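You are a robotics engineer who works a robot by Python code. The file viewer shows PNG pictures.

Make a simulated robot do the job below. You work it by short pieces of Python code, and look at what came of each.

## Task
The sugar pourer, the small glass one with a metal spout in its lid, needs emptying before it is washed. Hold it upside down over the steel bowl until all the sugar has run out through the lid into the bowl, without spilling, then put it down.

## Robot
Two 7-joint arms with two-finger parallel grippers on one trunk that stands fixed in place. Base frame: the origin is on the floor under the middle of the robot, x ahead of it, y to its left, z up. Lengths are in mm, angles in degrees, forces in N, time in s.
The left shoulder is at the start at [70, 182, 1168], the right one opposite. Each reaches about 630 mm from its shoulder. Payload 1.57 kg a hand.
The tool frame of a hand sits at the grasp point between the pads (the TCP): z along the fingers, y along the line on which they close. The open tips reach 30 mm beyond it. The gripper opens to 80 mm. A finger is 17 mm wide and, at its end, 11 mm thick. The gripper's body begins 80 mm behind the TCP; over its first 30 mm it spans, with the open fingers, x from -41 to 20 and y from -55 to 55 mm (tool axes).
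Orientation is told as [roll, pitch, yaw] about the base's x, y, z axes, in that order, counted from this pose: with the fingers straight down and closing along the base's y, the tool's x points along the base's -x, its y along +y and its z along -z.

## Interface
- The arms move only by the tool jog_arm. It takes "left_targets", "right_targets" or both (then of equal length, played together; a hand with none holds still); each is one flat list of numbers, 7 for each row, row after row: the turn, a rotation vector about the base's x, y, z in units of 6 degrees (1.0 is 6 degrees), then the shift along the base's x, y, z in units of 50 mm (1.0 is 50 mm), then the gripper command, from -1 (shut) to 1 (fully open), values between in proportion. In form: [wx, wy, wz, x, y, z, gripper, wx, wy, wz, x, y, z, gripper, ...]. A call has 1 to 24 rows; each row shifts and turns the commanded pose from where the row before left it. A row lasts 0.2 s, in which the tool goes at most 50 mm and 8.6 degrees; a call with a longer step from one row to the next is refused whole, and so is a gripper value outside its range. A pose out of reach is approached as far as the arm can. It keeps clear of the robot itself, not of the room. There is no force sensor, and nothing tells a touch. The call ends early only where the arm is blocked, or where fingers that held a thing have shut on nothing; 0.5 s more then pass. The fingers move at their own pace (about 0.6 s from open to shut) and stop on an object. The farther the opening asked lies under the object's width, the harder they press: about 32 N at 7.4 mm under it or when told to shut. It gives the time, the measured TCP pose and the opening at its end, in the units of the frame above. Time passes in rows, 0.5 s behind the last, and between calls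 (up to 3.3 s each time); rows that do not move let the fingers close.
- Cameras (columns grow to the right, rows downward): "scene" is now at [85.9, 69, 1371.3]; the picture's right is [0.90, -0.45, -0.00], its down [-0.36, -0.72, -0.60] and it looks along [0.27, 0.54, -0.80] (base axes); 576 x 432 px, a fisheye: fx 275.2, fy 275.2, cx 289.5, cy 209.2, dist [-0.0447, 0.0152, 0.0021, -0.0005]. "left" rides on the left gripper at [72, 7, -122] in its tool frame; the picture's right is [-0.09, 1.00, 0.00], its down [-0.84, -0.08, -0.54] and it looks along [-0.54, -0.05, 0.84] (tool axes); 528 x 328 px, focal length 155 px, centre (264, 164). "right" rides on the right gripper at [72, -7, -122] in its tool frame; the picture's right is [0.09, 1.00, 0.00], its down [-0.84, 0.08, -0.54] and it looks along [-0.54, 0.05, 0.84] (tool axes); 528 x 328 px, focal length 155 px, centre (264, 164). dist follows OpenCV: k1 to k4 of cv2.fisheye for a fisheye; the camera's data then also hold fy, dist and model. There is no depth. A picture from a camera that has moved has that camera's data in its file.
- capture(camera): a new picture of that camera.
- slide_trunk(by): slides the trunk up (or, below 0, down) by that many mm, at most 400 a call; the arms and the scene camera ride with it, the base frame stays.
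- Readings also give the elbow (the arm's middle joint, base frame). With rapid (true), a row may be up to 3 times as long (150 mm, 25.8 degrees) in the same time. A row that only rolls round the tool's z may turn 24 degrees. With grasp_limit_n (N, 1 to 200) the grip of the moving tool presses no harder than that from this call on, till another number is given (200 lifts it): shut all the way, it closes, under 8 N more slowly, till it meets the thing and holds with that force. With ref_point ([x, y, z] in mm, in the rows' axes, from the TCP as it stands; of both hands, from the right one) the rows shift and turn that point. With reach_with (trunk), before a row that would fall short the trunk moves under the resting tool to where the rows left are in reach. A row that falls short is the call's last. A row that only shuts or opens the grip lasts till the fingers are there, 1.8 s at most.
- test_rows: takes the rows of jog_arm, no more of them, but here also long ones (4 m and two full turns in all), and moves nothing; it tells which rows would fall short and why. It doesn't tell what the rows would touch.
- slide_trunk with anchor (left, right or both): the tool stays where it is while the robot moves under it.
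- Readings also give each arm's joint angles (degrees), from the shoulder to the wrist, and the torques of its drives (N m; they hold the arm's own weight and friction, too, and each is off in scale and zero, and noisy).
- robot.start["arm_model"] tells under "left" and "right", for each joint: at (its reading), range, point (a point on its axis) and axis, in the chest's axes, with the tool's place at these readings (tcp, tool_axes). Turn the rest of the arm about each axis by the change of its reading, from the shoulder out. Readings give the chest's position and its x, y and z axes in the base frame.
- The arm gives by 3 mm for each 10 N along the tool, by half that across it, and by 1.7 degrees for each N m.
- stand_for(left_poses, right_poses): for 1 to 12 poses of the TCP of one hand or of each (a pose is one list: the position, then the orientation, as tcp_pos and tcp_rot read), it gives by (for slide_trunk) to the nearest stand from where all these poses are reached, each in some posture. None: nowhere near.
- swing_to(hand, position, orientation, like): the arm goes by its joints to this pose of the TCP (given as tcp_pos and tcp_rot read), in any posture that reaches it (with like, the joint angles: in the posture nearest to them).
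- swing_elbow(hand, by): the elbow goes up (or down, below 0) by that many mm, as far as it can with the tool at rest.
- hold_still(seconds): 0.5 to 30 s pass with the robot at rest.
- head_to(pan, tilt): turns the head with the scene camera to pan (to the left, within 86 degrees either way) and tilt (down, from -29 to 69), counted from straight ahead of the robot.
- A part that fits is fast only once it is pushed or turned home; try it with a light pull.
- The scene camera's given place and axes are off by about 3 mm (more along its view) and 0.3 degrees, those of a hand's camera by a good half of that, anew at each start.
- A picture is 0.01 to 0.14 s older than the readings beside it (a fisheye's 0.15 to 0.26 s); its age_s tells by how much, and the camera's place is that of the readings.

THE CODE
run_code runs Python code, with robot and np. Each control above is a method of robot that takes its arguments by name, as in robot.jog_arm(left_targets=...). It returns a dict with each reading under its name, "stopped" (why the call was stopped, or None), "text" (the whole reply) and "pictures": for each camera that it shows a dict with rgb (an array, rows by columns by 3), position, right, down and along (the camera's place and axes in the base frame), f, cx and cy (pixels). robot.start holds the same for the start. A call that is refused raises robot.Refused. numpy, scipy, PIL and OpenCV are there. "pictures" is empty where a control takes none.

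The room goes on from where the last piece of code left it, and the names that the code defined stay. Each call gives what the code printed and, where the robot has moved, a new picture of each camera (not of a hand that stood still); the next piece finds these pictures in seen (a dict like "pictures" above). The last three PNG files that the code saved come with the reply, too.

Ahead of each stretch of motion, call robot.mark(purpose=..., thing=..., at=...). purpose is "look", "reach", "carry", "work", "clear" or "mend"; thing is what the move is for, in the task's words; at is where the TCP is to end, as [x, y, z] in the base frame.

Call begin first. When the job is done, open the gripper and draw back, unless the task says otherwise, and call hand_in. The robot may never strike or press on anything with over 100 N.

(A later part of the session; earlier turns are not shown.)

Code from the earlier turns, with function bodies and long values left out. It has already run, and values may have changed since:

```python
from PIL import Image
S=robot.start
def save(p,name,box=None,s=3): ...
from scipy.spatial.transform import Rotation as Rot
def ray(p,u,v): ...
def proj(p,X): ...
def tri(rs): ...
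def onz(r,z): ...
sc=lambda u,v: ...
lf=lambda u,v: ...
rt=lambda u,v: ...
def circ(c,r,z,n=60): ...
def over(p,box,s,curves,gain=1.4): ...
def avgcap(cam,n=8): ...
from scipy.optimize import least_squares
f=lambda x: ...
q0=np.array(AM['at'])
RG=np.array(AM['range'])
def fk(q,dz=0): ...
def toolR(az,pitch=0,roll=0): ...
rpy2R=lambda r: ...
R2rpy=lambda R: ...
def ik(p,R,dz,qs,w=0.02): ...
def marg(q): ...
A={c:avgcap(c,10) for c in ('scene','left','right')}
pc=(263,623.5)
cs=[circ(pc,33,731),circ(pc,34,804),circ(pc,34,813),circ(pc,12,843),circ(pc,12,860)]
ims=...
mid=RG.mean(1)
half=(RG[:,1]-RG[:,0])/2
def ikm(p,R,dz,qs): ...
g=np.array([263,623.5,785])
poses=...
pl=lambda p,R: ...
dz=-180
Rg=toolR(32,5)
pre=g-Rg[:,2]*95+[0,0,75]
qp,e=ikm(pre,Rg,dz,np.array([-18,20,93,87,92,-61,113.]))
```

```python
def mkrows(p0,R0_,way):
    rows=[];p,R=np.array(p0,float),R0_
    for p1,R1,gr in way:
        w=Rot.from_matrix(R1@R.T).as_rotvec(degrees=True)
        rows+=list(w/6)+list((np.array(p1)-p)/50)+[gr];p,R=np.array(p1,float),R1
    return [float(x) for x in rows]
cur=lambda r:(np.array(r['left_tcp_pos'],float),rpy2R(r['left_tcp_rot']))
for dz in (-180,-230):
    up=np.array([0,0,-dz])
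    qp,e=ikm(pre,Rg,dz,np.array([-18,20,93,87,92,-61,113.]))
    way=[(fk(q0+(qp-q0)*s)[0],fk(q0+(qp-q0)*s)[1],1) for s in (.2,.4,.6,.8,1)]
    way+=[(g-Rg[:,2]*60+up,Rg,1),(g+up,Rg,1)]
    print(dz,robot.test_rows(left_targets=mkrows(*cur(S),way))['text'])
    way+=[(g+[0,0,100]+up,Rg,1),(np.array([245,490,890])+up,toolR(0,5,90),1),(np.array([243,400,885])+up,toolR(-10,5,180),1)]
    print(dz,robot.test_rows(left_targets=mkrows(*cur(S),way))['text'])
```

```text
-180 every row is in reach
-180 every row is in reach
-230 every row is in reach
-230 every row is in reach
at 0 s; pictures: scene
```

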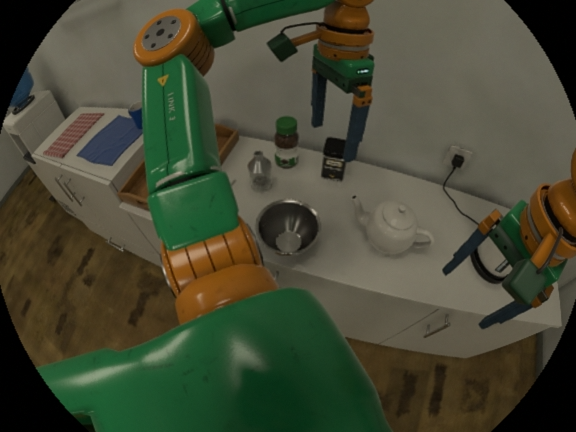

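```python
pre=g-Rg[:,2]*100+[0,0,10]
qp,e=ikm(pre,Rg,-180,np.array([-18,20,93,87,92,-61,113.]));print(qp,e)
robot.mark(purpose='reach',thing='sugar pourer',at=[float(x) for x in g])
r=robot.swing_to(hand='left',position=[float(x) for x in pre+[0,0,180]],orientation=[float(x) for x in R2rpy(Rg)],like=[float(x) for x in qp])
print(r['text'])
p,R=cur(r)
if r['stopped'] is None and np.linalg.norm(p-pre-[0,0,180])<8 and np.abs(np.array(r['left_joint angles'])-qp).max()<25:
    r=robot.slide_trunk(by=-180);print(r['text'])
```

```text
[-17.8  14.6  93.6  89.   93.  -60.  109.4] 0.0027233469228972328
time_s: 3.8
left_tcp_pos: [177.1, 571.8, 985.2]
left_tcp_rot: [0.3, 84.7, -147.6]
left_finger_gap: 80.2
left_joint angles: [-19.2, 14.1, 93.2, 90.3, 93.7, -59.1, 110.4]
left_joint torques: [-1.66, 4.71, 1.28, 3.09, 0.72, 0.26, 0.05]
left_elbow: [1.7, 260.6, 976.3]
right_tcp_pos: [327.2, 37.6, 1105.7]
right_tcp_rot: [0.0, 0.1, 0.0]
right_finger_gap: 80.3
right_joint angles: [114.9, -2.2, -83.0, 71.9, -67.6, 102.7, -101.8]
right_joint torques: [6.97, 2.06, 3.69, -0.45, 0.07, -0.01, 0.05]
right_elbow: [265.1, -148.0, 1260.8]
trunk travel left (down, up): [-806.0, 134.0]
chest position: [1.1, 1.7, 1168.5]
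chest axes: [[1.0, 0.0, -0.0011], [0.0, 1.0, -0.0022], [0.0011, 0.0022, 1.0]]
head pan, tilt: [63.5, 53.1]
time_s: 6.5
left_tcp_pos: [178.8, 570.9, 805.3]
left_tcp_rot: [-0.4, 84.7, -148.5]
left_finger_gap: 80.2
left_joint angles: [-18.5, 14.2, 93.5, 90.1, 93.2, -59.6, 110.2]
left_joint torques: [-0.88, 4.44, 1.22, 2.62, 0.81, 0.22, 0.01]
left_elbow: [0.7, 257.7, 793.6]
right_tcp_pos: [327.6, 36.9, 927.4]
right_tcp_rot: [0.0, 0.1, 0.0]
right_finger_gap: 80.3
right_joint angles: [115.0, -2.2, -83.0, 71.8, -67.5, 102.7, -101.8]
right_joint torques: [6.57, 2.67, 3.28, -0.3, -0.04, -0.14, 0.07]
right_elbow: [266.0, -150.8, 1085.4]
trunk travel left (down, up): [-626.0, 314.0]
chest position: [1.8, 2.7, 989.0]
chest axes: [[1.0, 0.0, -0.001], [0.0, 1.0, -0.0021], [0.001, 0.0021, 1.0]]
head pan, tilt: [63.5, 53.1]
at 7 s; pictures: scene, right, left
```

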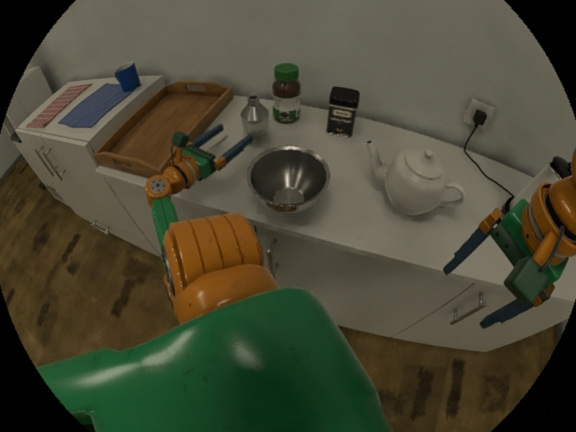

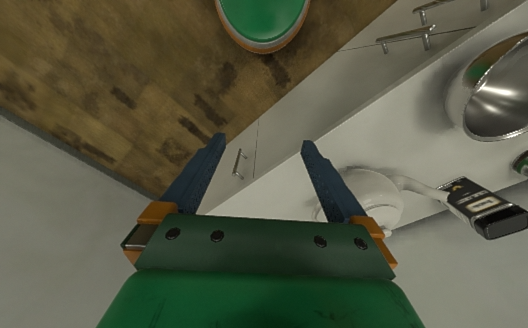

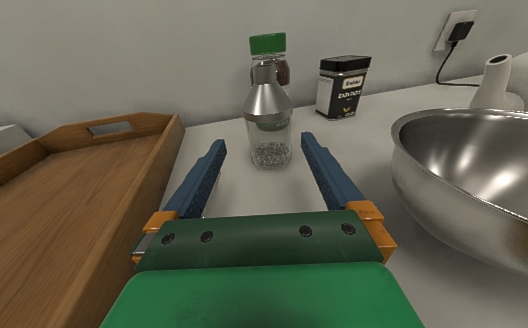

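```python
B={c:avgcap(c,8) for c in ('scene','left')}
pc=(263,623.5)
cs=[circ(pc,33,731),circ(pc,34,804),circ(pc,34,813),circ(pc,12,843),circ(pc,12,860)]
bw=[circ((247.4,400),81,811,120),circ((246.3,398.6),30,736)]
over(B['left'],(200,45,330,185),8,cs).save('a.png')
over(B['scene'],(220,85,345,230),8,cs+bw).save('b.png')
over(B['left'],(200,45,528,290),4,bw).save('c.png')
```

```text
at 7 s; pictures: a.png, b.png, c.png
```

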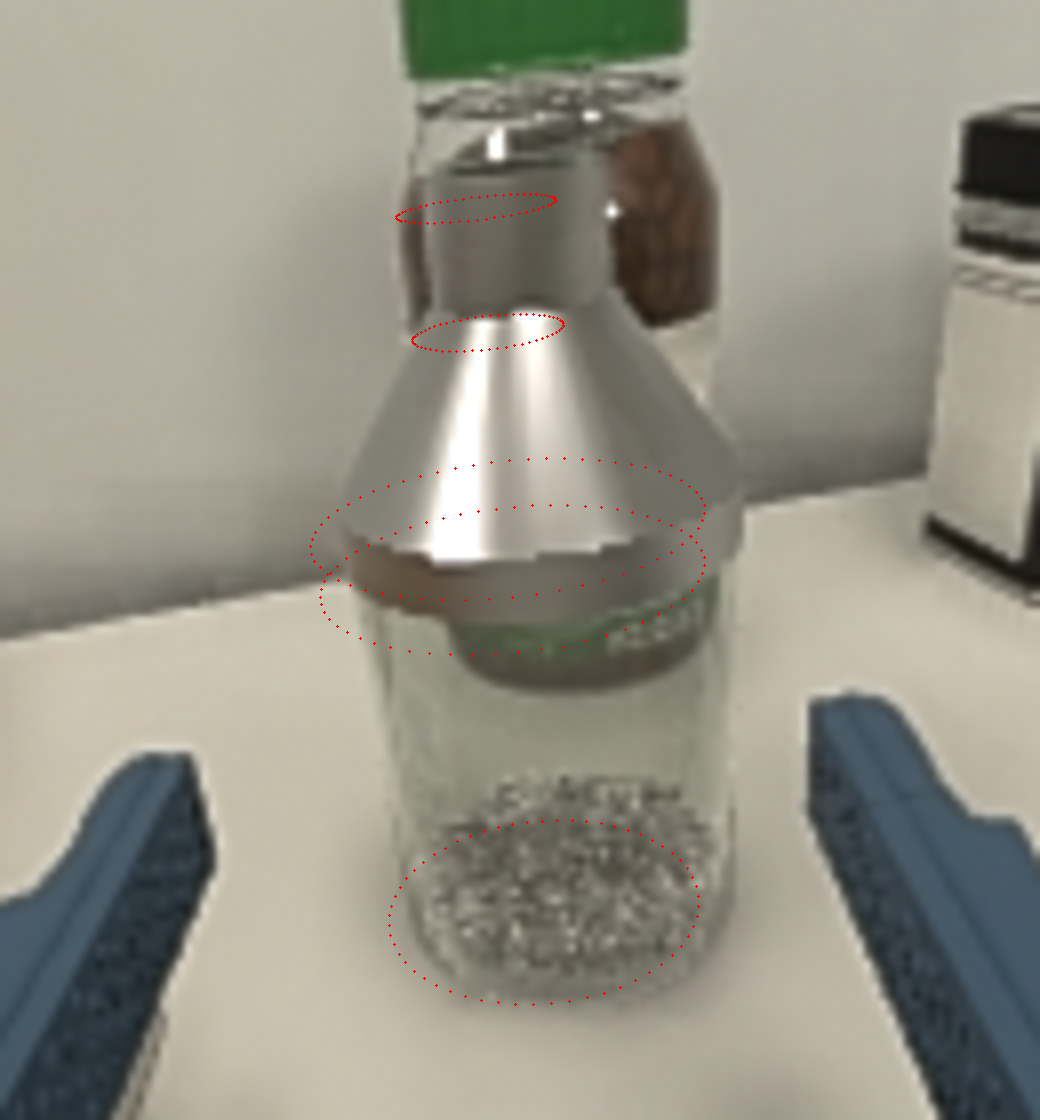

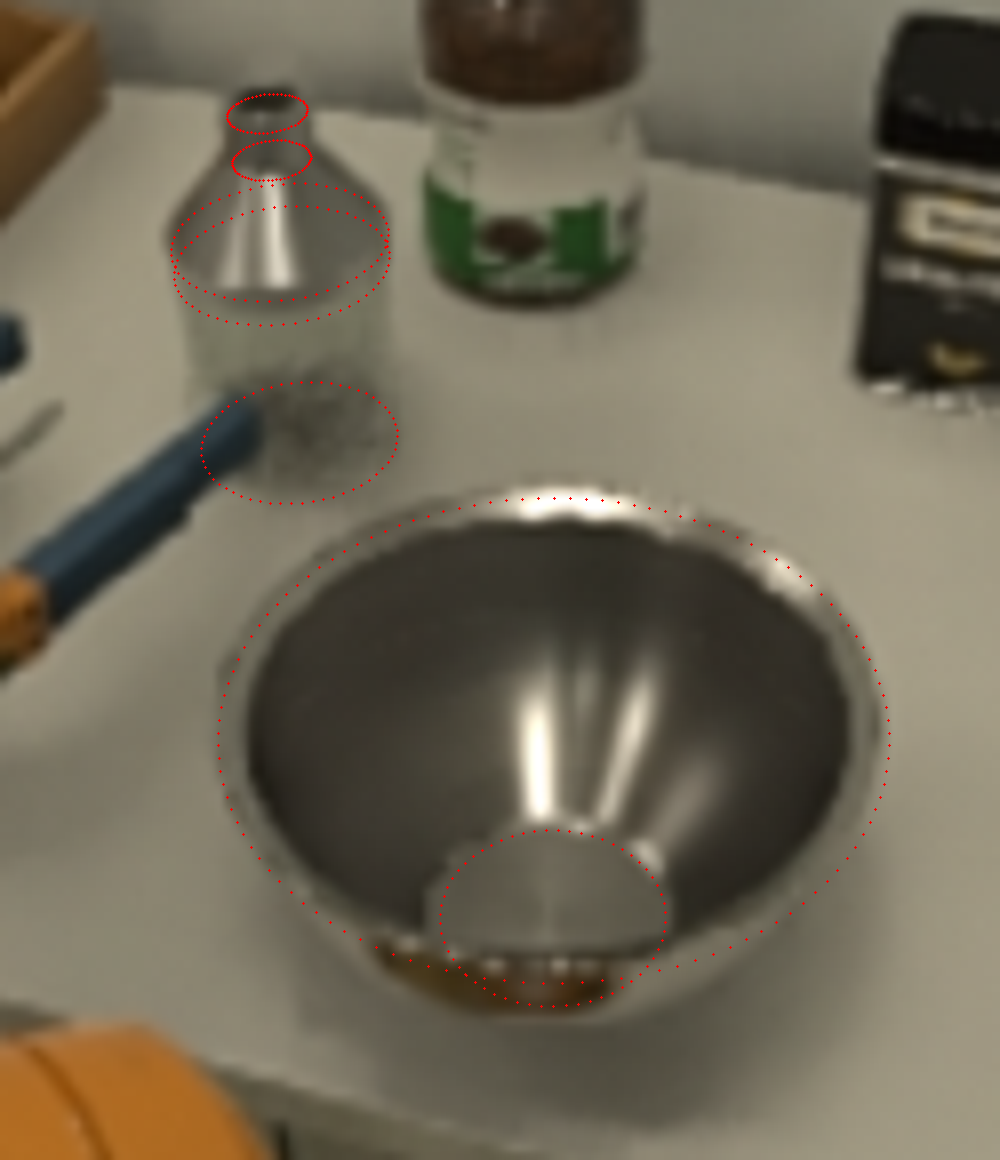

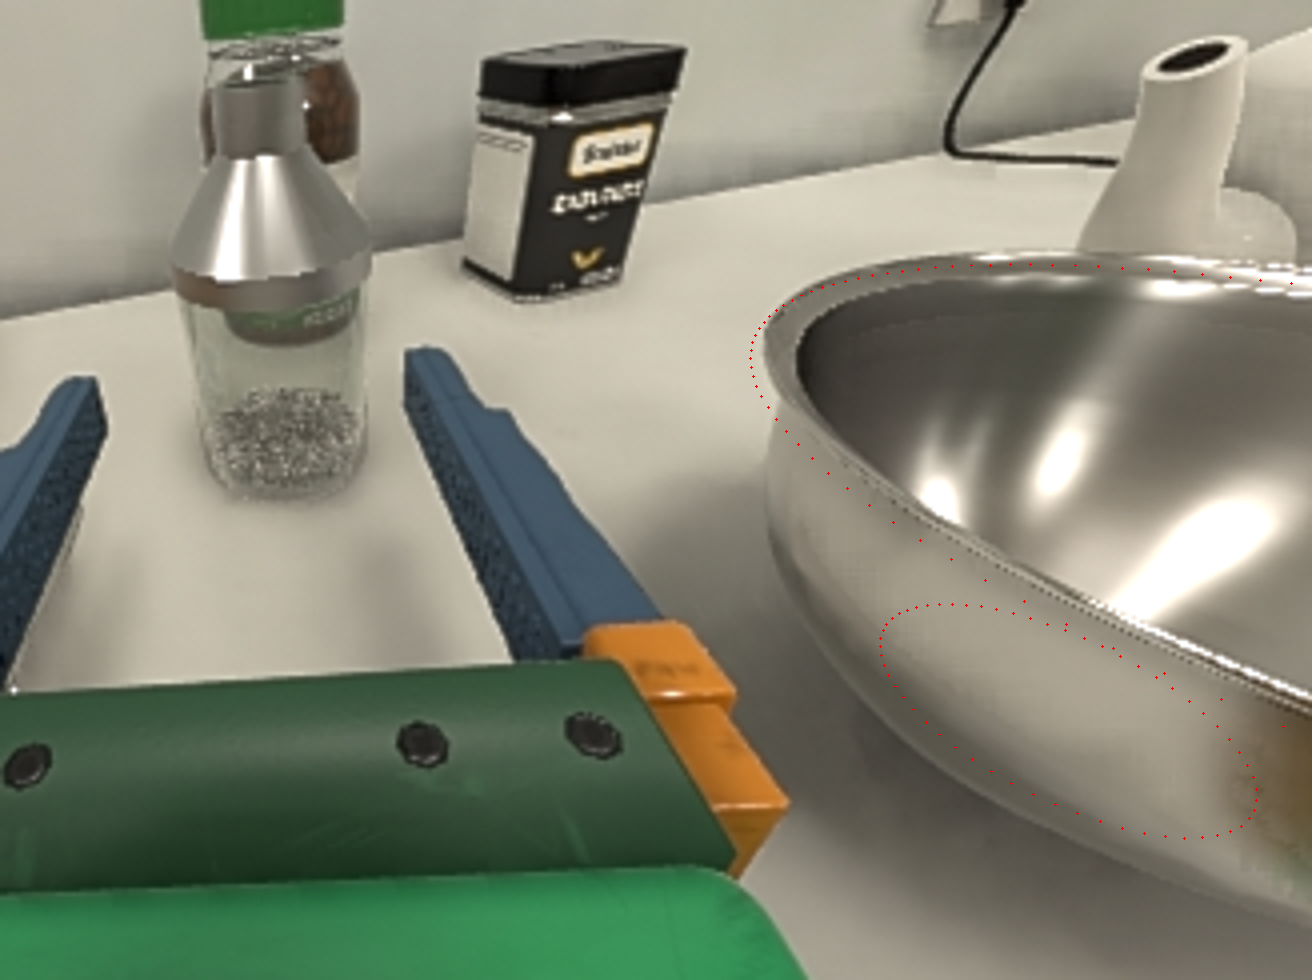

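```python
p,R=cur(r);L=B['left']
print({k:v for k,v in L.items() if k!='rgb'})
print('cam in tool',R.T@(L['position']-p),100*R.T@L['along'],100*R.T@L['right'])
l8=lambda u,v:ray(L,200+u/8,45+v/8)
for uv in [(190,757),(216,860),(811,700),(809,808)]:
    o,d=l8(*uv);o=R.T@(o-p);d=R.T@d;print('tip',o+d*(30-o[2])/d[2])
def edges(a,b):
    (o,d1),(_,d2)=l8(*a),l8(*b)
    a1,a2=np.arctan2(d1[1],d1[0]),np.arctan2(d2[1],d2[0]);D=np.linalg.norm(np.array(pc)-o[:2]);m=(a1+a2)/2
    return o[:2]+D*np.array([np.cos(m),np.sin(m)]),2*D*np.sin((a1-a2)/2)
print('lid',edges((342,530),(746,490)));print('glass up',edges((370,660),(735,620)));print('glass low',edges((400,860),(737,860)));print('spout',edges((428,240),(608,240)))
def hz(uv,off):
    o,d=l8(*uv);D=np.linalg.norm(np.array(pc)-o[:2])-off;return o+d*D/np.linalg.norm(d[:2])
print('lid low',hz((550,622),34),'base',hz((575,1000),33),'top',hz((520,165),13),hz((560,120),-10))
```

```text
{'position': array([ 83.9, 504.2, 886.3]), 'right': array([ 0.5, -0.8, -0.1]), 'down': array([-0.6, -0.3, -0.8]), 'along': array([ 0.6,  0.5, -0.6]), 'f': 155.1, 'cx': 264.0, 'cy': 164.0, 'age_s': 0.052}
cam in tool [  70.     6.4 -122.8] [-53.9  -5.2  84.1] [-9.2 99.6  0.3]
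tip [  6.7 -42.9  30. ]
tip [ -9.  -42.9  30. ]
tip [ 7.2 39.  30. ]
tip [-8.3 39.4 30. ]
lid (array([266.5, 618.1]), np.float64(68.90711299109499))
glass up (array([266.3, 618.4]), np.float64(66.63828046853183))
glass low (array([266.4, 618.2]), np.float64(68.95356032962438))
spout (array([266.2, 618.6]), np.float64(27.181799243684534))
lid low [237.5 600.2 808.5] base [238.  601.5 731.4] top [255.7 610.8 866.2] [278.6 617.3 869.1]
at 7 s; pictures: none, as the robot has not moved
```

```python
def interp(p0,R0_,p1,R1,n,gr,ease=True):
    w=Rot.from_matrix(R1@R0_.T).as_rotvec();out=[]
    for i in range(1,n+1):
        s=i/n
        if ease: s=0.5*s+0.5*(3*s*s-2*s**3)
        out.append((p0+(p1-p0)*s,Rot.from_rotvec(w*s).as_matrix()@R0_,gr))
    return out
g=np.array([267,617.3,787.])
p,R=cur(r)
r=robot.jog_arm(left_targets=mkrows(p,R,interp(p,R,g-Rg[:,2]*58,Rg,4,1)));print(r['text'])
L0=L;L=avgcap('left',6)
pc=g[:2]
cs=[circ(pc,33.5,733),circ(pc,34.5,808.5),circ(pc,34.5,818),circ(pc,13.5,847),circ(pc,13.5,866)]
over(L,(200,25,330,205),6,cs).save('a.png')
```

```text
time_s: 8.2
left_tcp_pos: [219.3, 585.6, 791.8]
left_tcp_rot: [1.9, 85.2, -146.1]
left_finger_gap: 80.2
left_joint angles: [-12.5, 18.2, 87.5, 83.5, 89.8, -54.9, 106.9]
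left_joint torques: [-0.92, 5.97, 0.78, 3.18, 0.68, 0.25, 0.04]
left_elbow: [26.8, 274.0, 793.3]
right_tcp_pos: [327.9, 37.0, 926.9]
right_tcp_rot: [0.0, 0.1, 0.0]
right_finger_gap: 80.3
right_joint angles: [115.0, -2.2, -83.0, 72.0, -67.5, 102.6, -101.8]
right_joint torques: [6.93, 1.92, 3.74, -0.43, 0.1, -0.02, 0.05]
right_elbow: [266.9, -153.7, 1082.5]
left joints allow a turn about the tool's z of: [270.0, -60.0]
trunk travel left (down, up): [-626.0, 314.0]
chest position: [2.1, 2.8, 989.1]
chest axes: [[1.0, 0.0, -0.0013], [0.0, 1.0, -0.0023], [0.0013, 0.0023, 1.0]]
head pan, tilt: [63.5, 53.1]
at 8 s; pictures: scene, left, a.png
```

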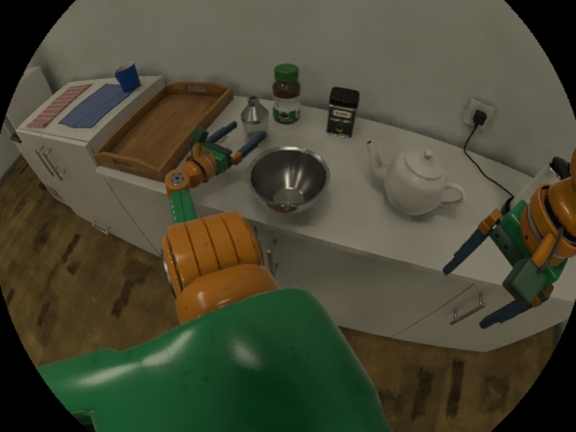

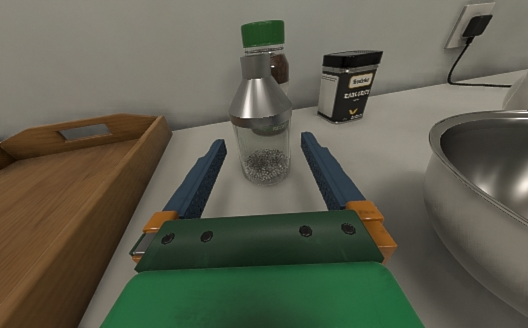

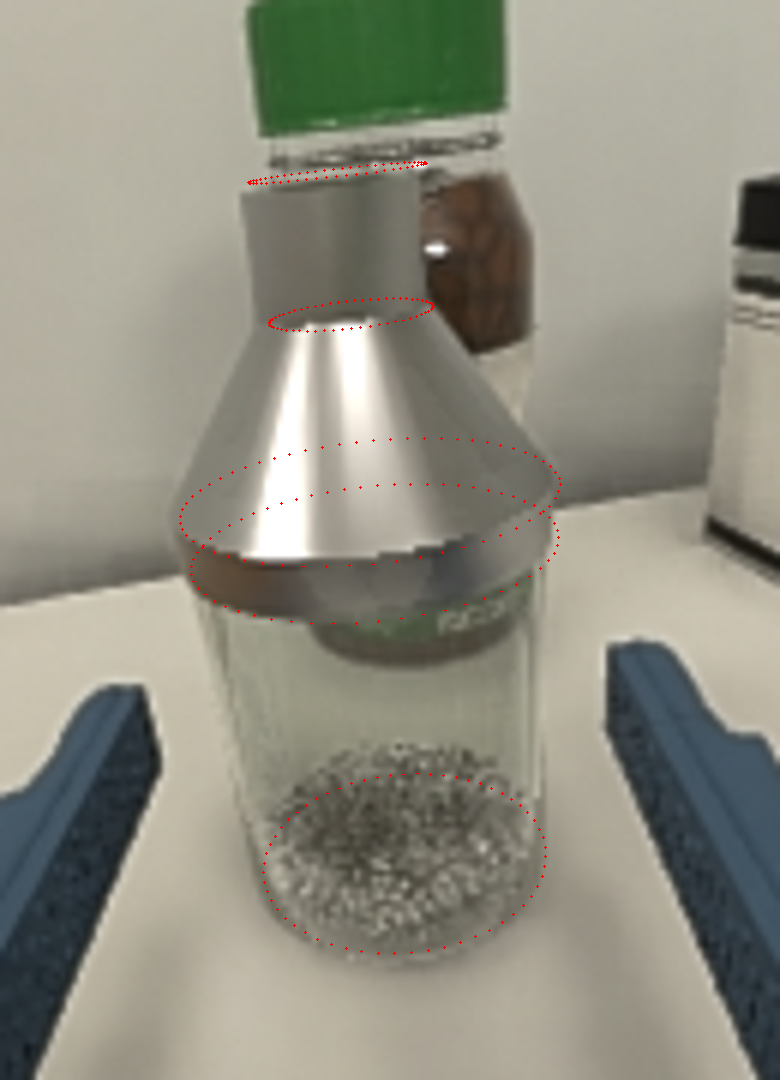

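```python
cmd=[g-Rg[:,2]*58,Rg]
def go(way,**kw):
    global r
    r=robot.jog_arm(left_targets=mkrows(cmd[0],cmd[1],way),**kw)
    cmd[0],cmd[1]=np.array(way[-1][0],float),way[-1][1]
    p,R=cur(r)
    print('stopped',r['stopped'],'t',r['time_s'],'pos',p,'err',p-cmd[0],Rot.from_matrix(R@cmd[1].T).as_rotvec(degrees=True),'gap',r['left_finger_gap'],'q',r['left_joint angles'],'tq',r['left_joint torques'],'elbow',r['left_elbow'])
go(interp(cmd[0],Rg,g,Rg,5,1)+[(g,Rg,1),(g,Rg,-1)],grasp_limit_n=30)
G={c:avgcap(c,6) for c in ('scene','left')}
over(G['left'],(170,0,360,240),4,cs).save('a.png')
over(G['scene'],(170,70,345,230),6,[]).save('b.png')
rgrasp=r
```

```text
stopped None t 10.5 pos [265.8 617.8 786.5] err [-1.2  0.5 -0.5] [-0.  -0.1  0.2] gap 67.6 q [-4.4, 27.9, 81.0, 69.0, 87.3, -50.1, 101.9] tq [0.9, 6.35, 0.81, 3.69, 0.81, 0.13, 0.07] elbow [60.9, 303.9, 806.9]
at 11 s; pictures: scene, left, a.png, b.png
```

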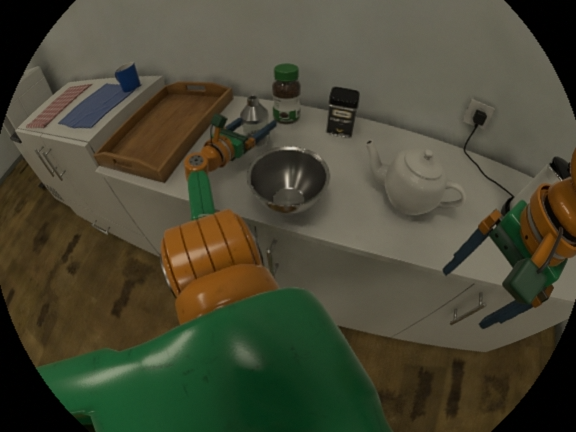

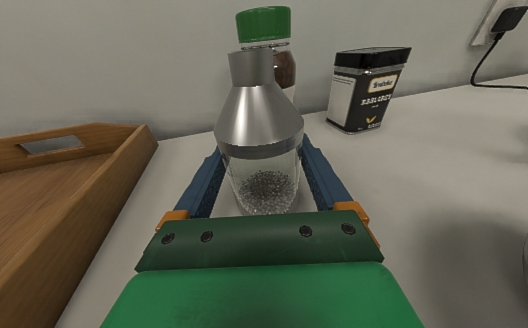

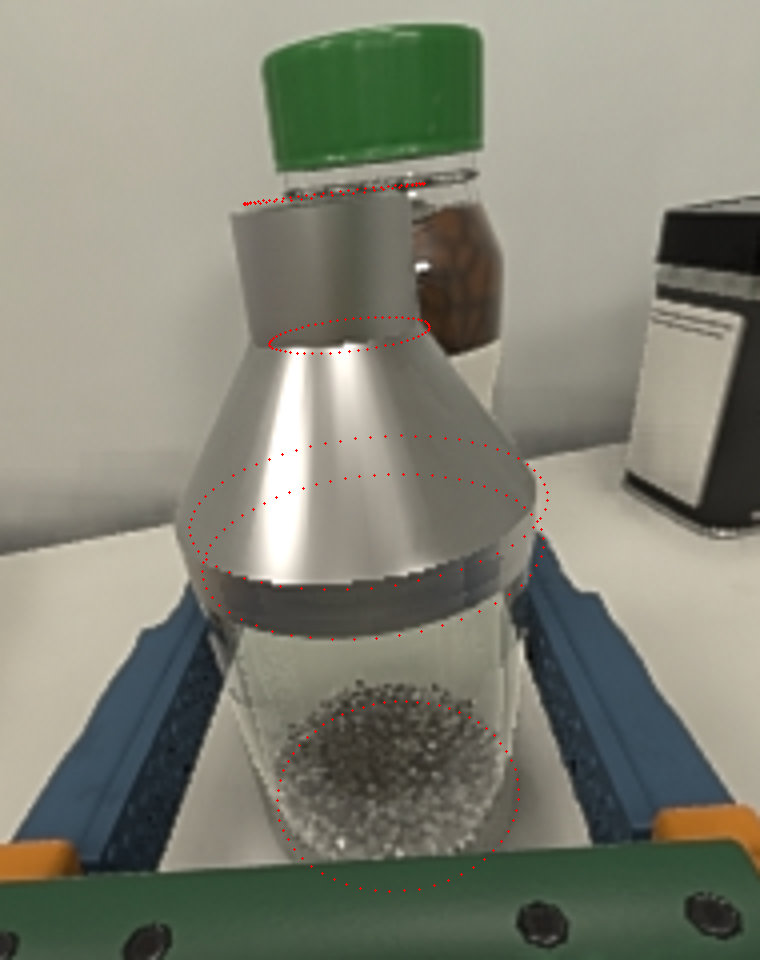

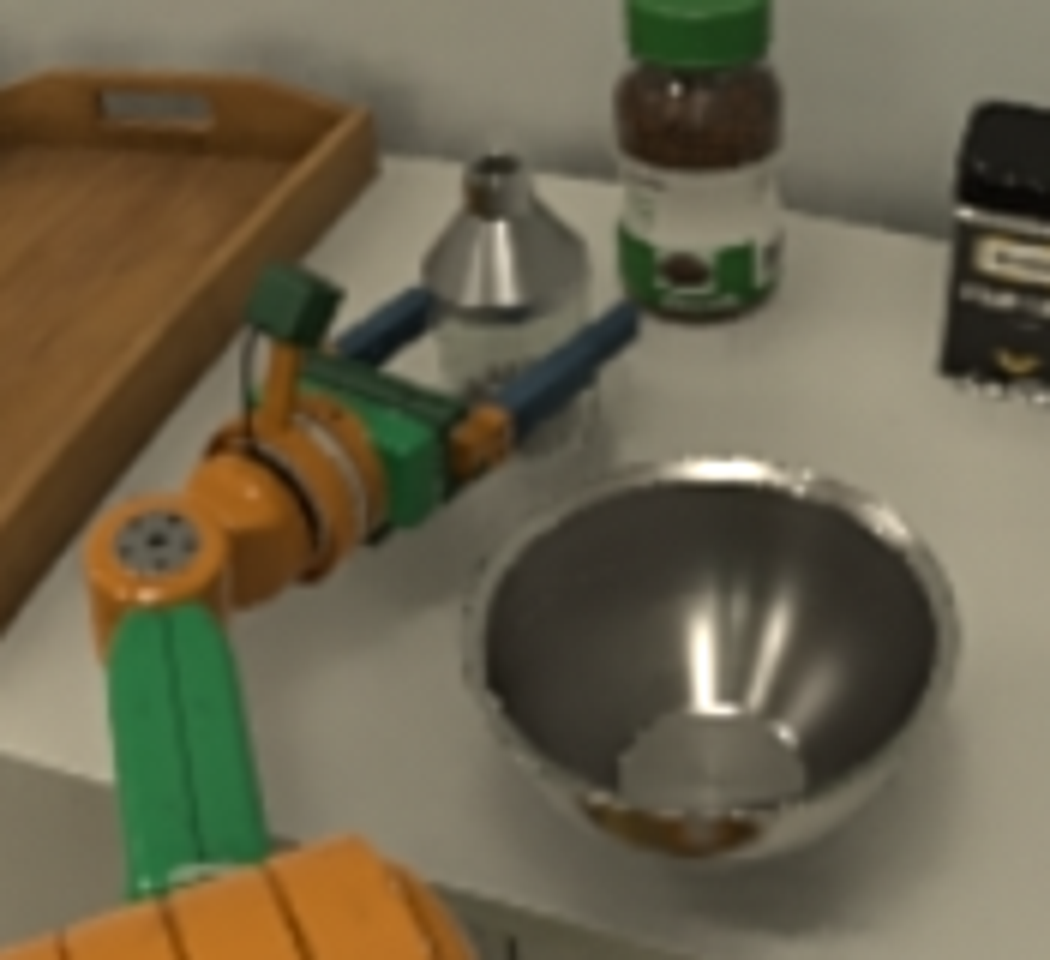

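```python
from scipy.interpolate import PchipInterpolator as PI
bc=np.array([248.,397.]);sp_t=Rg.T@np.array([0,0,78.]);ax_t=Rg.T@np.array([0,0,1.])
AZ=-5
fw=np.array([np.cos(np.radians(AZ)),np.sin(np.radians(AZ))]);lt=np.array([-fw[1],fw[0]])
def pourpose(th):
    R=toolR(AZ,0,th)
    off=float(PI([60,90,120,150,180],[42,28,18,8,0])(th))
    z=float(PI([60,90,120,150,180],[880,878,878,888,893])(th))
    xy=bc-4*fw+off*lt-(R@sp_t)[:2]
    return np.r_[xy,z],R
pe,Re=pourpose(60)
N=16;carry=[]
for i in range(1,N+1):
    h=float(PI([0,1,3,6,9,16],[0,.07,.38,.85,1,1])(i))
    s=float(PI([0,2,5,9,13,16],[0,0,.14,.52,.87,1])(i))
    ro=float(PI([0,5,8,15,16],[0,0,9,55,60])(i))
    carry.append((np.r_[g[:2]+(pe[:2]-g[:2])*s,g[2]+(pe[2]-g[2])*h],toolR(32+(AZ-32)*s,5*(1-s),ro),-1))
ths=[65,72,79,86,92,98,103,108,113,118,123,128,133,138,143,148,153,158,163,168,173,177,180]
pour=[(*pourpose(t),-1) for t in ths]
import itertools
def boxpts(x,y,z): return np.array(list(itertools.product(np.linspace(*x,5),np.linspace(*y,7),np.linspace(*z,6))))
parts={'body':boxpts((-41,20),(-55,55),(-110,-80)),'wrist':boxpts((-42,42),(-42,42),(-230,-110)),'cam':boxpts((55,100),(-12,26),(-155,-112)),
 'fing':np.r_[boxpts((-9,9),(34,52),(-80,30)),boxpts((-9,9),(-52,-34),(-80,30))],
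 'jar':np.concatenate([circ((0,0),rr,zz,24) for rr,zz in [(34,-55),(34,-25),(34,0),(35,22),(35,31),(24,45),(14,60),(14,78)]])@Rg}
def clear(p,R):
    out={}
    for k,X in parts.items():
        W=p+X@R.T;dr=np.maximum(np.linalg.norm(W[:,:2]-bc,axis=1)-82,0) if k!='jar' else np.linalg.norm(W[:,:2]-bc,axis=1)-79
        out[k]=int(np.hypot(dr,np.maximum(W[:,2]-815,0)).min())
    return out
for p,R,_ in (carry+pour)[::2]: print(p,p+R@sp_t,clear(p,R))
for w,st in ((carry,(g,Rg)),(pour,(pe,Re))):
    a=np.array(mkrows(*st,w)).reshape(-1,7);print(np.linalg.norm(a[:,:3],axis=1)*6,np.linalg.norm(a[:,3:6],axis=1)*50)
print(robot.test_rows(left_targets=mkrows(g,Rg,(carry+pour)[::2]))['text'])
```

```text
[267.  617.3 793.5] [267.  617.3 871.5] {'body': 41, 'wrist': 52, 'cam': 82, 'fing': 53, 'jar': 107}
[266.8 614.8 822.3] [266.7 614.7 900.3] {'body': 40, 'wrist': 52, 'cam': 100, 'fing': 51, 'jar': 105}
[266.1 601.7 854.8] [265.2 601.2 932.8] {'body': 38, 'wrist': 50, 'cam': 122, 'fing': 57, 'jar': 92}
[264.9 582.1 872.8] [265.2 575.1 950.5] {'body': 38, 'wrist': 54, 'cam': 130, 'fing': 59, 'jar': 78}
[263.5 559.2 880. ] [264.2 540.4 955.7] {'body': 35, 'wrist': 58, 'cam': 126, 'fing': 51, 'jar': 64}
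[262.2 537.8 880. ] [260.9 502.2 949.4] {'body': 36, 'wrist': 62, 'cam': 112, 'fing': 37, 'jar': 51}
[261.2 520.1 880. ] [255.1 468.3 937.9] {'body': 36, 'wrist': 63, 'cam': 96, 'fing': 25, 'jar': 43}
[260.5 509.2 880. ] [249.7 446.1 924.6] {'body': 34, 'wrist': 61, 'cam': 84, 'fing': 19, 'jar': 39}
[260.4 506.1 879.5] [247.4 436.6 912.3] {'body': 31, 'wrist': 58, 'cam': 74, 'fing': 18, 'jar': 37}
[260.3 505.2 878.4] [246.9 429.8 893.2] {'body': 31, 'wrist': 50, 'cam': 60, 'fing': 16, 'jar': 33}
[259.9 501.2 878. ] [246.4 424.5 875.3] {'body': 34, 'wrist': 47, 'cam': 43, 'fing': 19, 'jar': 27}
[259.4 495.5 878. ] [246.1 420.7 860.5] {'body': 38, 'wrist': 46, 'cam': 31, 'fing': 23, 'jar': 22}
[258.8 488.2 878. ] [245.8 417.5 847.6] {'body': 40, 'wrist': 46, 'cam': 27, 'fing': 25, 'jar': 18}
[257.9 478.6 878.2] [245.5 414.3 835.9] {'body': 39, 'wrist': 45, 'cam': 27, 'fing': 26, 'jar': 17}
[256.9 466.9 881.3] [245.2 410.8 828.3] {'body': 39, 'wrist': 43, 'cam': 27, 'fing': 28, 'jar': 21}
[255.8 453.5 885.7] [244.9 407.5 823.6] {'body': 41, 'wrist': 43, 'cam': 27, 'fing': 34, 'jar': 28}
[254.5 439.  888.7] [244.6 404.4 819.4] {'body': 43, 'wrist': 42, 'cam': 27, 'fing': 42, 'jar': 36}
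[253.1 423.7 890.7] [244.4 401.6 816.4] {'body': 47, 'wrist': 42, 'cam': 27, 'fing': 51, 'jar': 45}
[251.8 407.9 892.2] [244.2 399.  815.1] {'body': 53, 'wrist': 43, 'cam': 27, 'fing': 61, 'jar': 55}
[250.8 396.8 893. ] [244.  397.3 815.3] {'body': 57, 'wrist': 43, 'cam': 27, 'fing': 68, 'jar': 61}
[0.  0.  0.8 2.  2.4 3.2 5.1 5.7 6.1 7.1 8.  8.3 8.  7.4 6.4 5.2] [ 6.5 12.9 16.1 17.3 17.8 14.2 12.9 12.9 11.3 10.7 10.8  9.9  7.8  6.
  5.   3.6]
[5. 7. 7. 7. 6. 6. 5. 5. 5. 5. 5. 5. 5. 5. 5. 5. 5. 5. 5. 5. 5. 4. 3.] [0.7 0.6 1.  1.8 2.2 2.9 2.9 3.4 4.  4.5 5.1 5.8 6.4 6.9 7.2 7.4 7.5 7.7
 7.8 7.9 8.  6.4 4.8]
every row is in reach
at 11 s; pictures: scene
```

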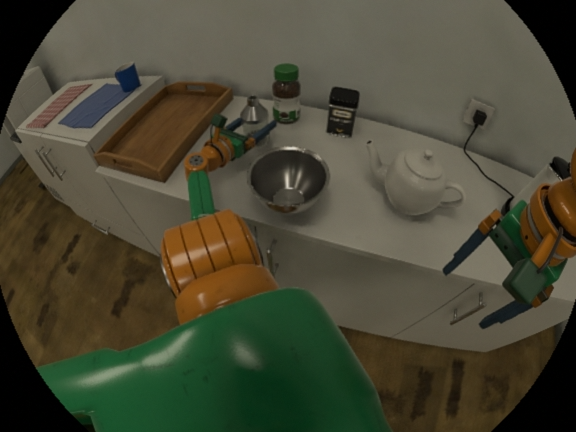

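```python
robot.mark(purpose='carry',thing='sugar pourer',at=[float(x) for x in pe])
go(carry)
def model(p,R): return [p+circ((0,0),rr,zz,40)@Rg@R.T for rr,zz in [(34,-55),(34.5,21.5),(13.5,78)]]
C={c:avgcap(c,3) for c in ('scene','left')}
bw=[circ(bc,80,814,120)]
over(C['left'],(100,0,528,328),3,bw+model(*cmd)).save('a.png')
over(C['scene'],(170,70,345,230),6,bw+model(*cmd)).save('b.png')
print(robot.test_rows(left_targets=mkrows(*cmd,pour))['text'])
```

```text
stopped None t 14.2 pos [259.8 506.  878.7] err [-0.5  0.4 -1.3] [ 0.1 -0.2 -0.4] gap 67.6 q [-13.4, 35.6, 88.5, 75.8, 105.1, -88.7, 50.3] tq [-0.17, 6.91, 1.33, 3.33, 1.44, 0.4, 0.07] elbow [30.2, 329.4, 828.0]
every row is in reach
at 15 s; pictures: scene, left, a.png, b.png
```

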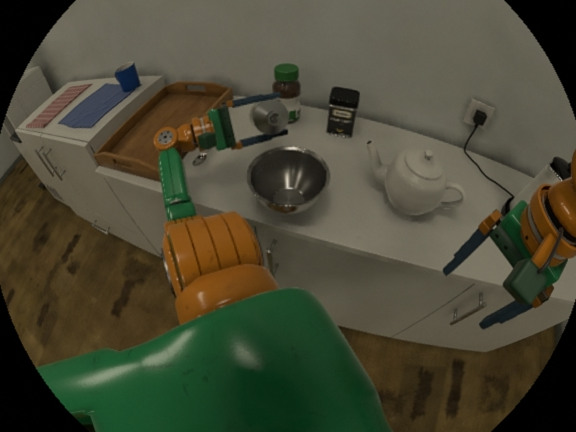

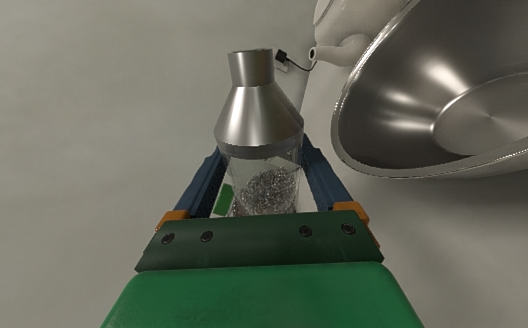

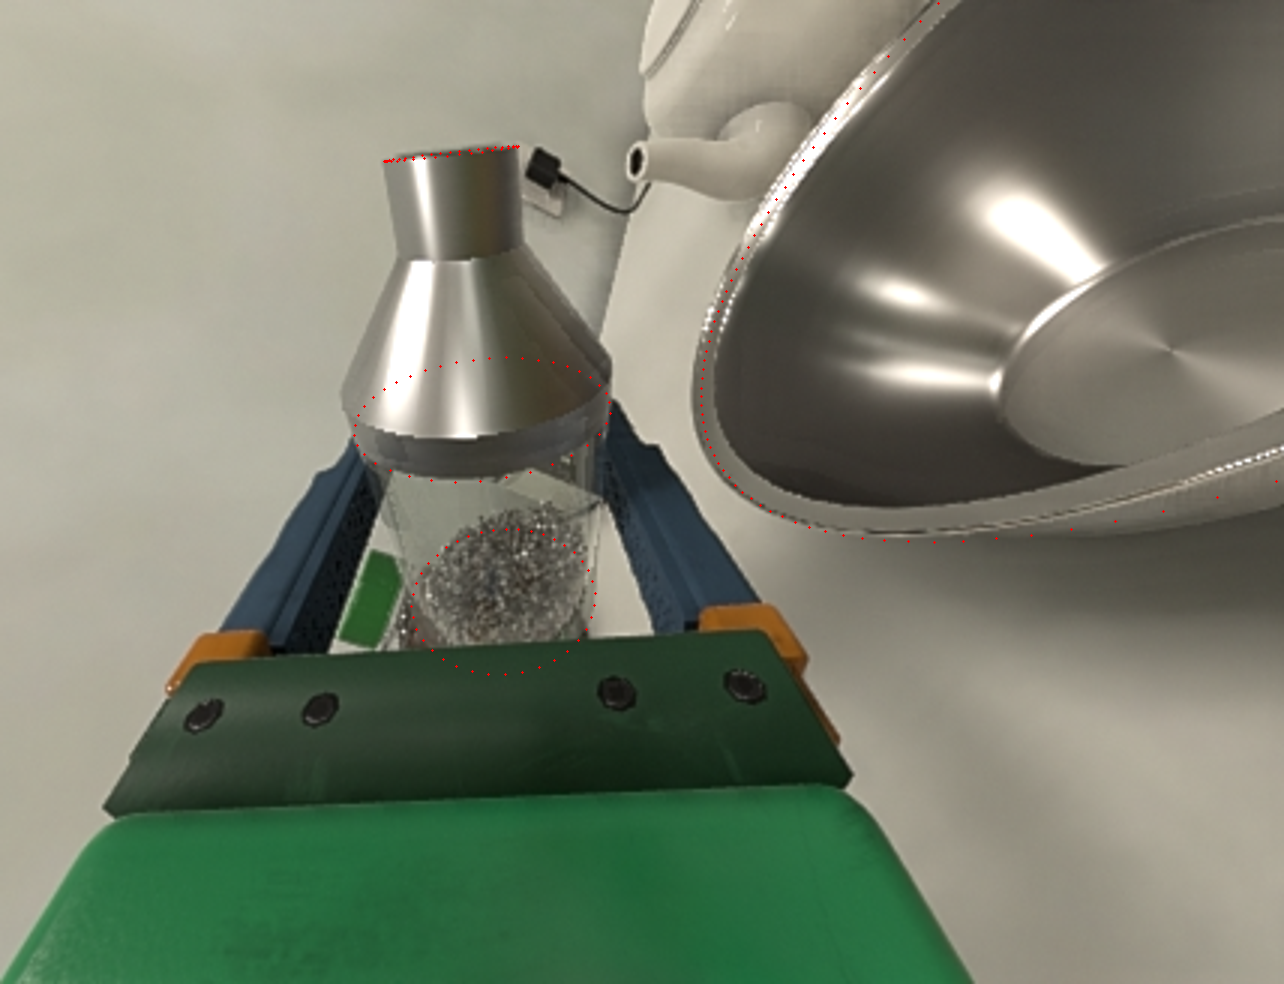

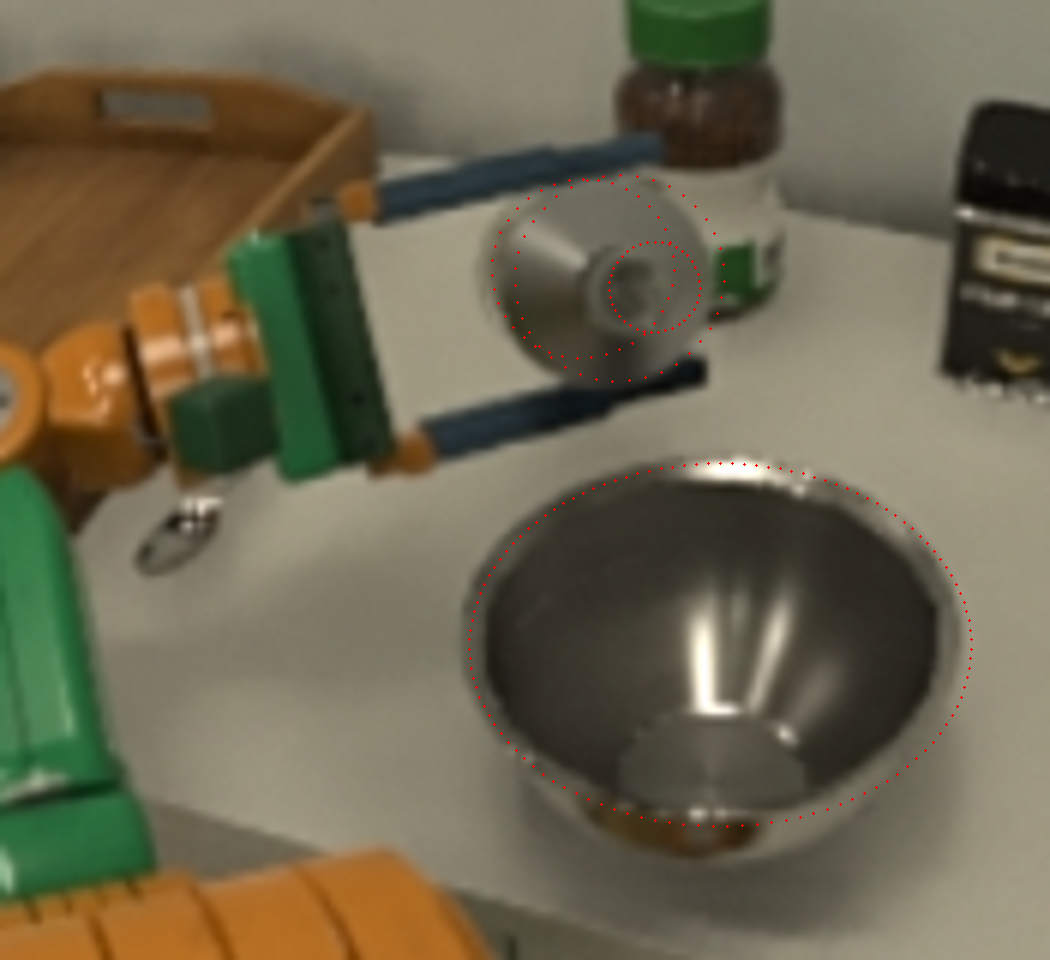

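```python
robot.mark(purpose='work',thing='sugar pourer',at=[float(x) for x in pour[-1][0]])
go(pour)
D={c:avgcap(c,1) for c in ('scene','left')}
over(D['left'],(130,0,400,240),4,[]).save('a.png')
over(D['scene'],(170,70,345,230),6,[]).save('b.png')
```

```text
stopped None t 19.9 pos [249.9 395.4 891. ] err [-0.9 -1.4 -2. ] [-0.2  0.1  0.1] gap 67.6 q [-7.1, 10.5, 95.0, 119.1, 101.1, -93.7, -49.8] tq [-0.27, 4.78, 0.34, 2.11, 1.19, 0.72, 0.03] elbow [41.2, 246.8, 782.4]
at 20 s; pictures: scene, left, a.png, b.png
```

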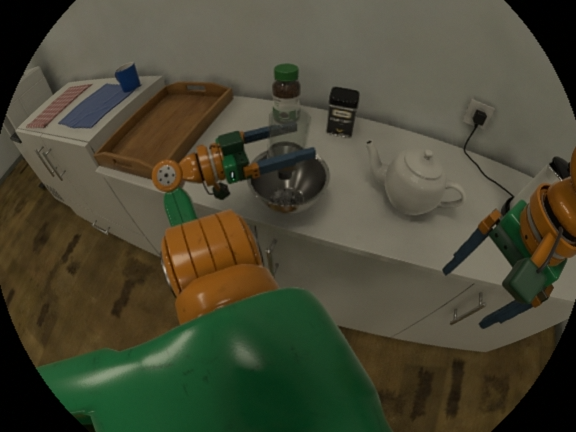

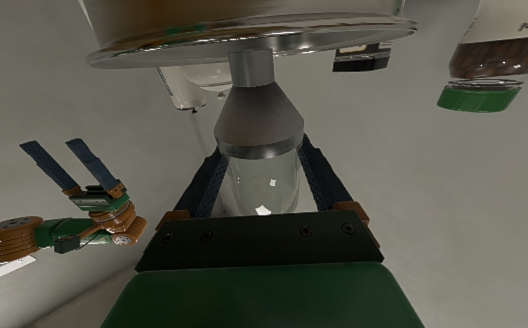

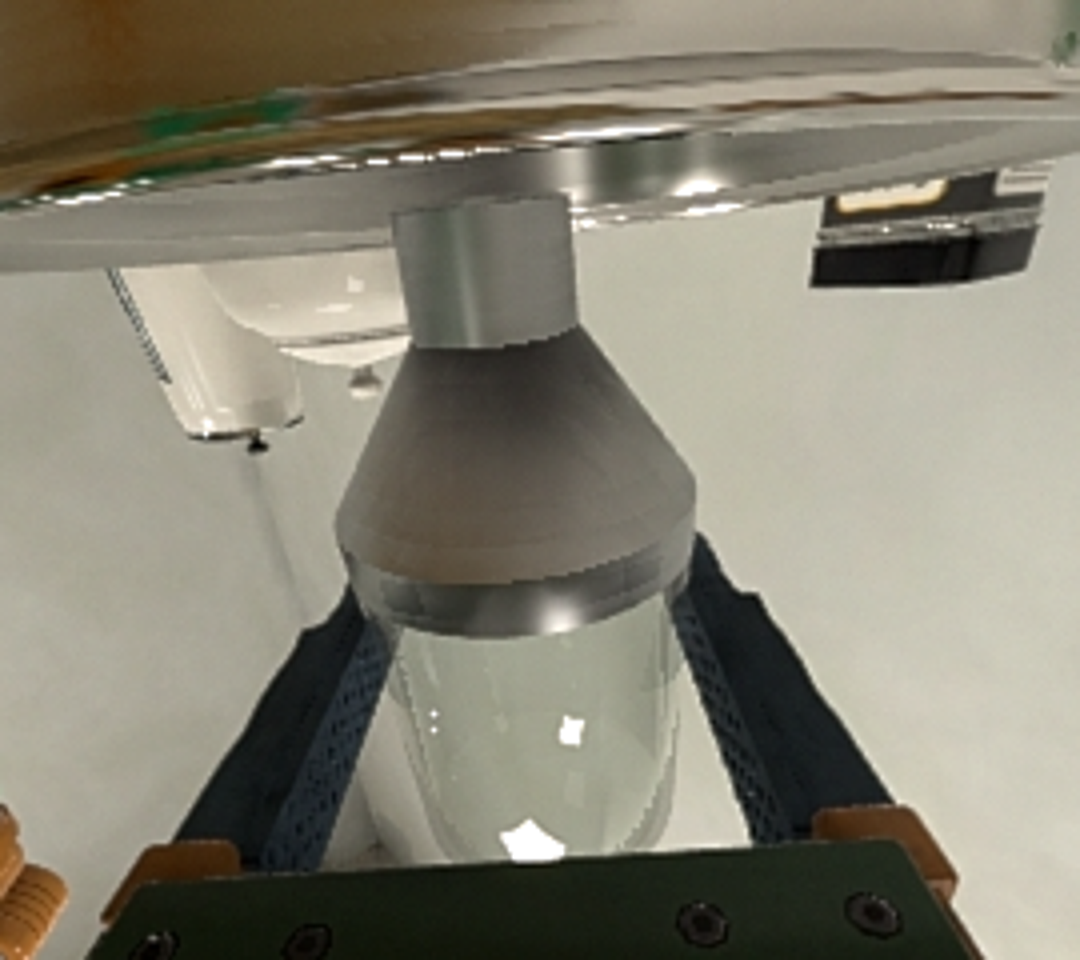

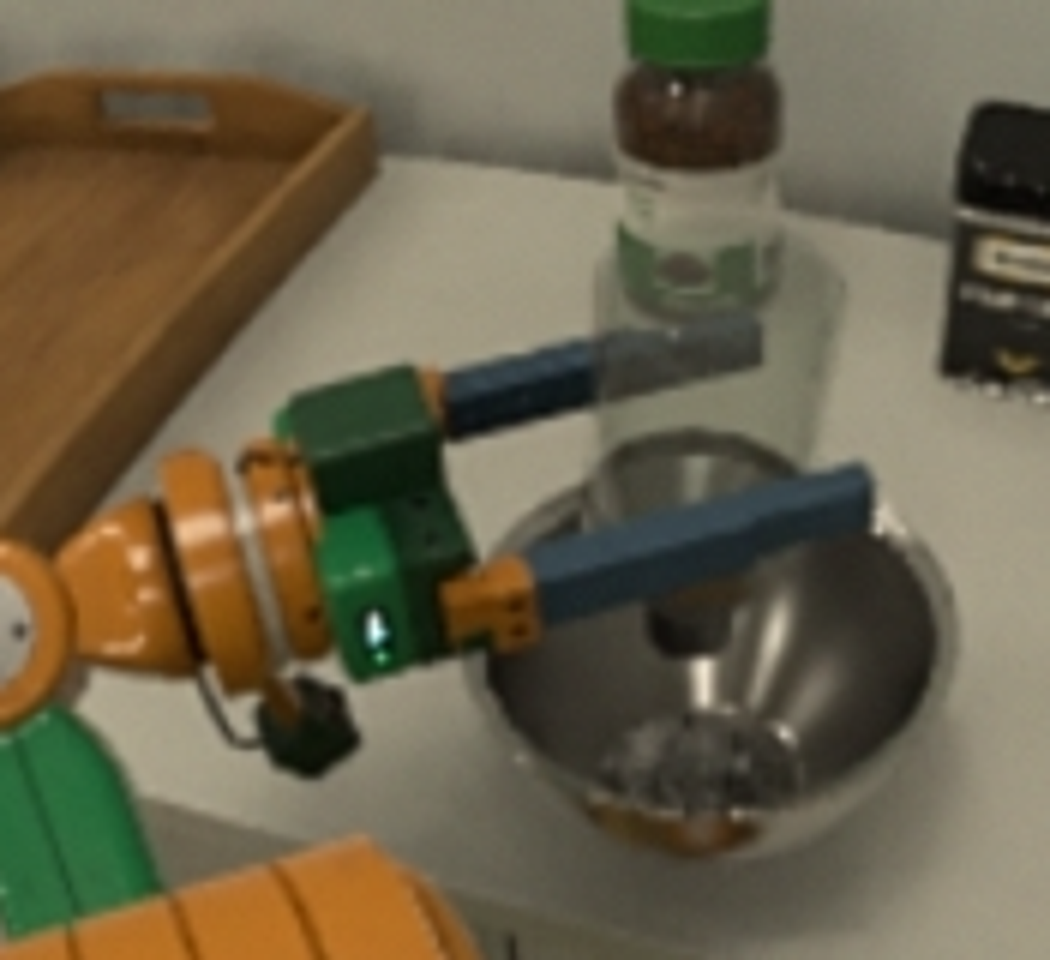

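```python
D={c:avgcap(c,10) for c in ('scene','left','right')}
r=robot.hold_still(seconds=2);print(r['time_s'])
E={c:avgcap(c,10) for c in ('scene','left','right')}
a=over(D['scene'],(245,100,335,220),7,[],1.8);b=over(E['scene'],(245,100,335,220),7,[],1.8)
dd=dict(E['scene']);dd['rgb']=128+6*(E['scene']['rgb']-D['scene']['rgb']);c=over(dd,(245,100,335,220),7,[],1)
Image.fromarray(np.hstack([a,b,c])).save('a.png')
over(E['left'],(190,20,330,220),6,[]).save('b.png')
over(E['right'],(420,10,528,160),7,[]).save('c.png')
```

```text
22.0
at 22 s; pictures: scene, a.png, b.png, c.png
```

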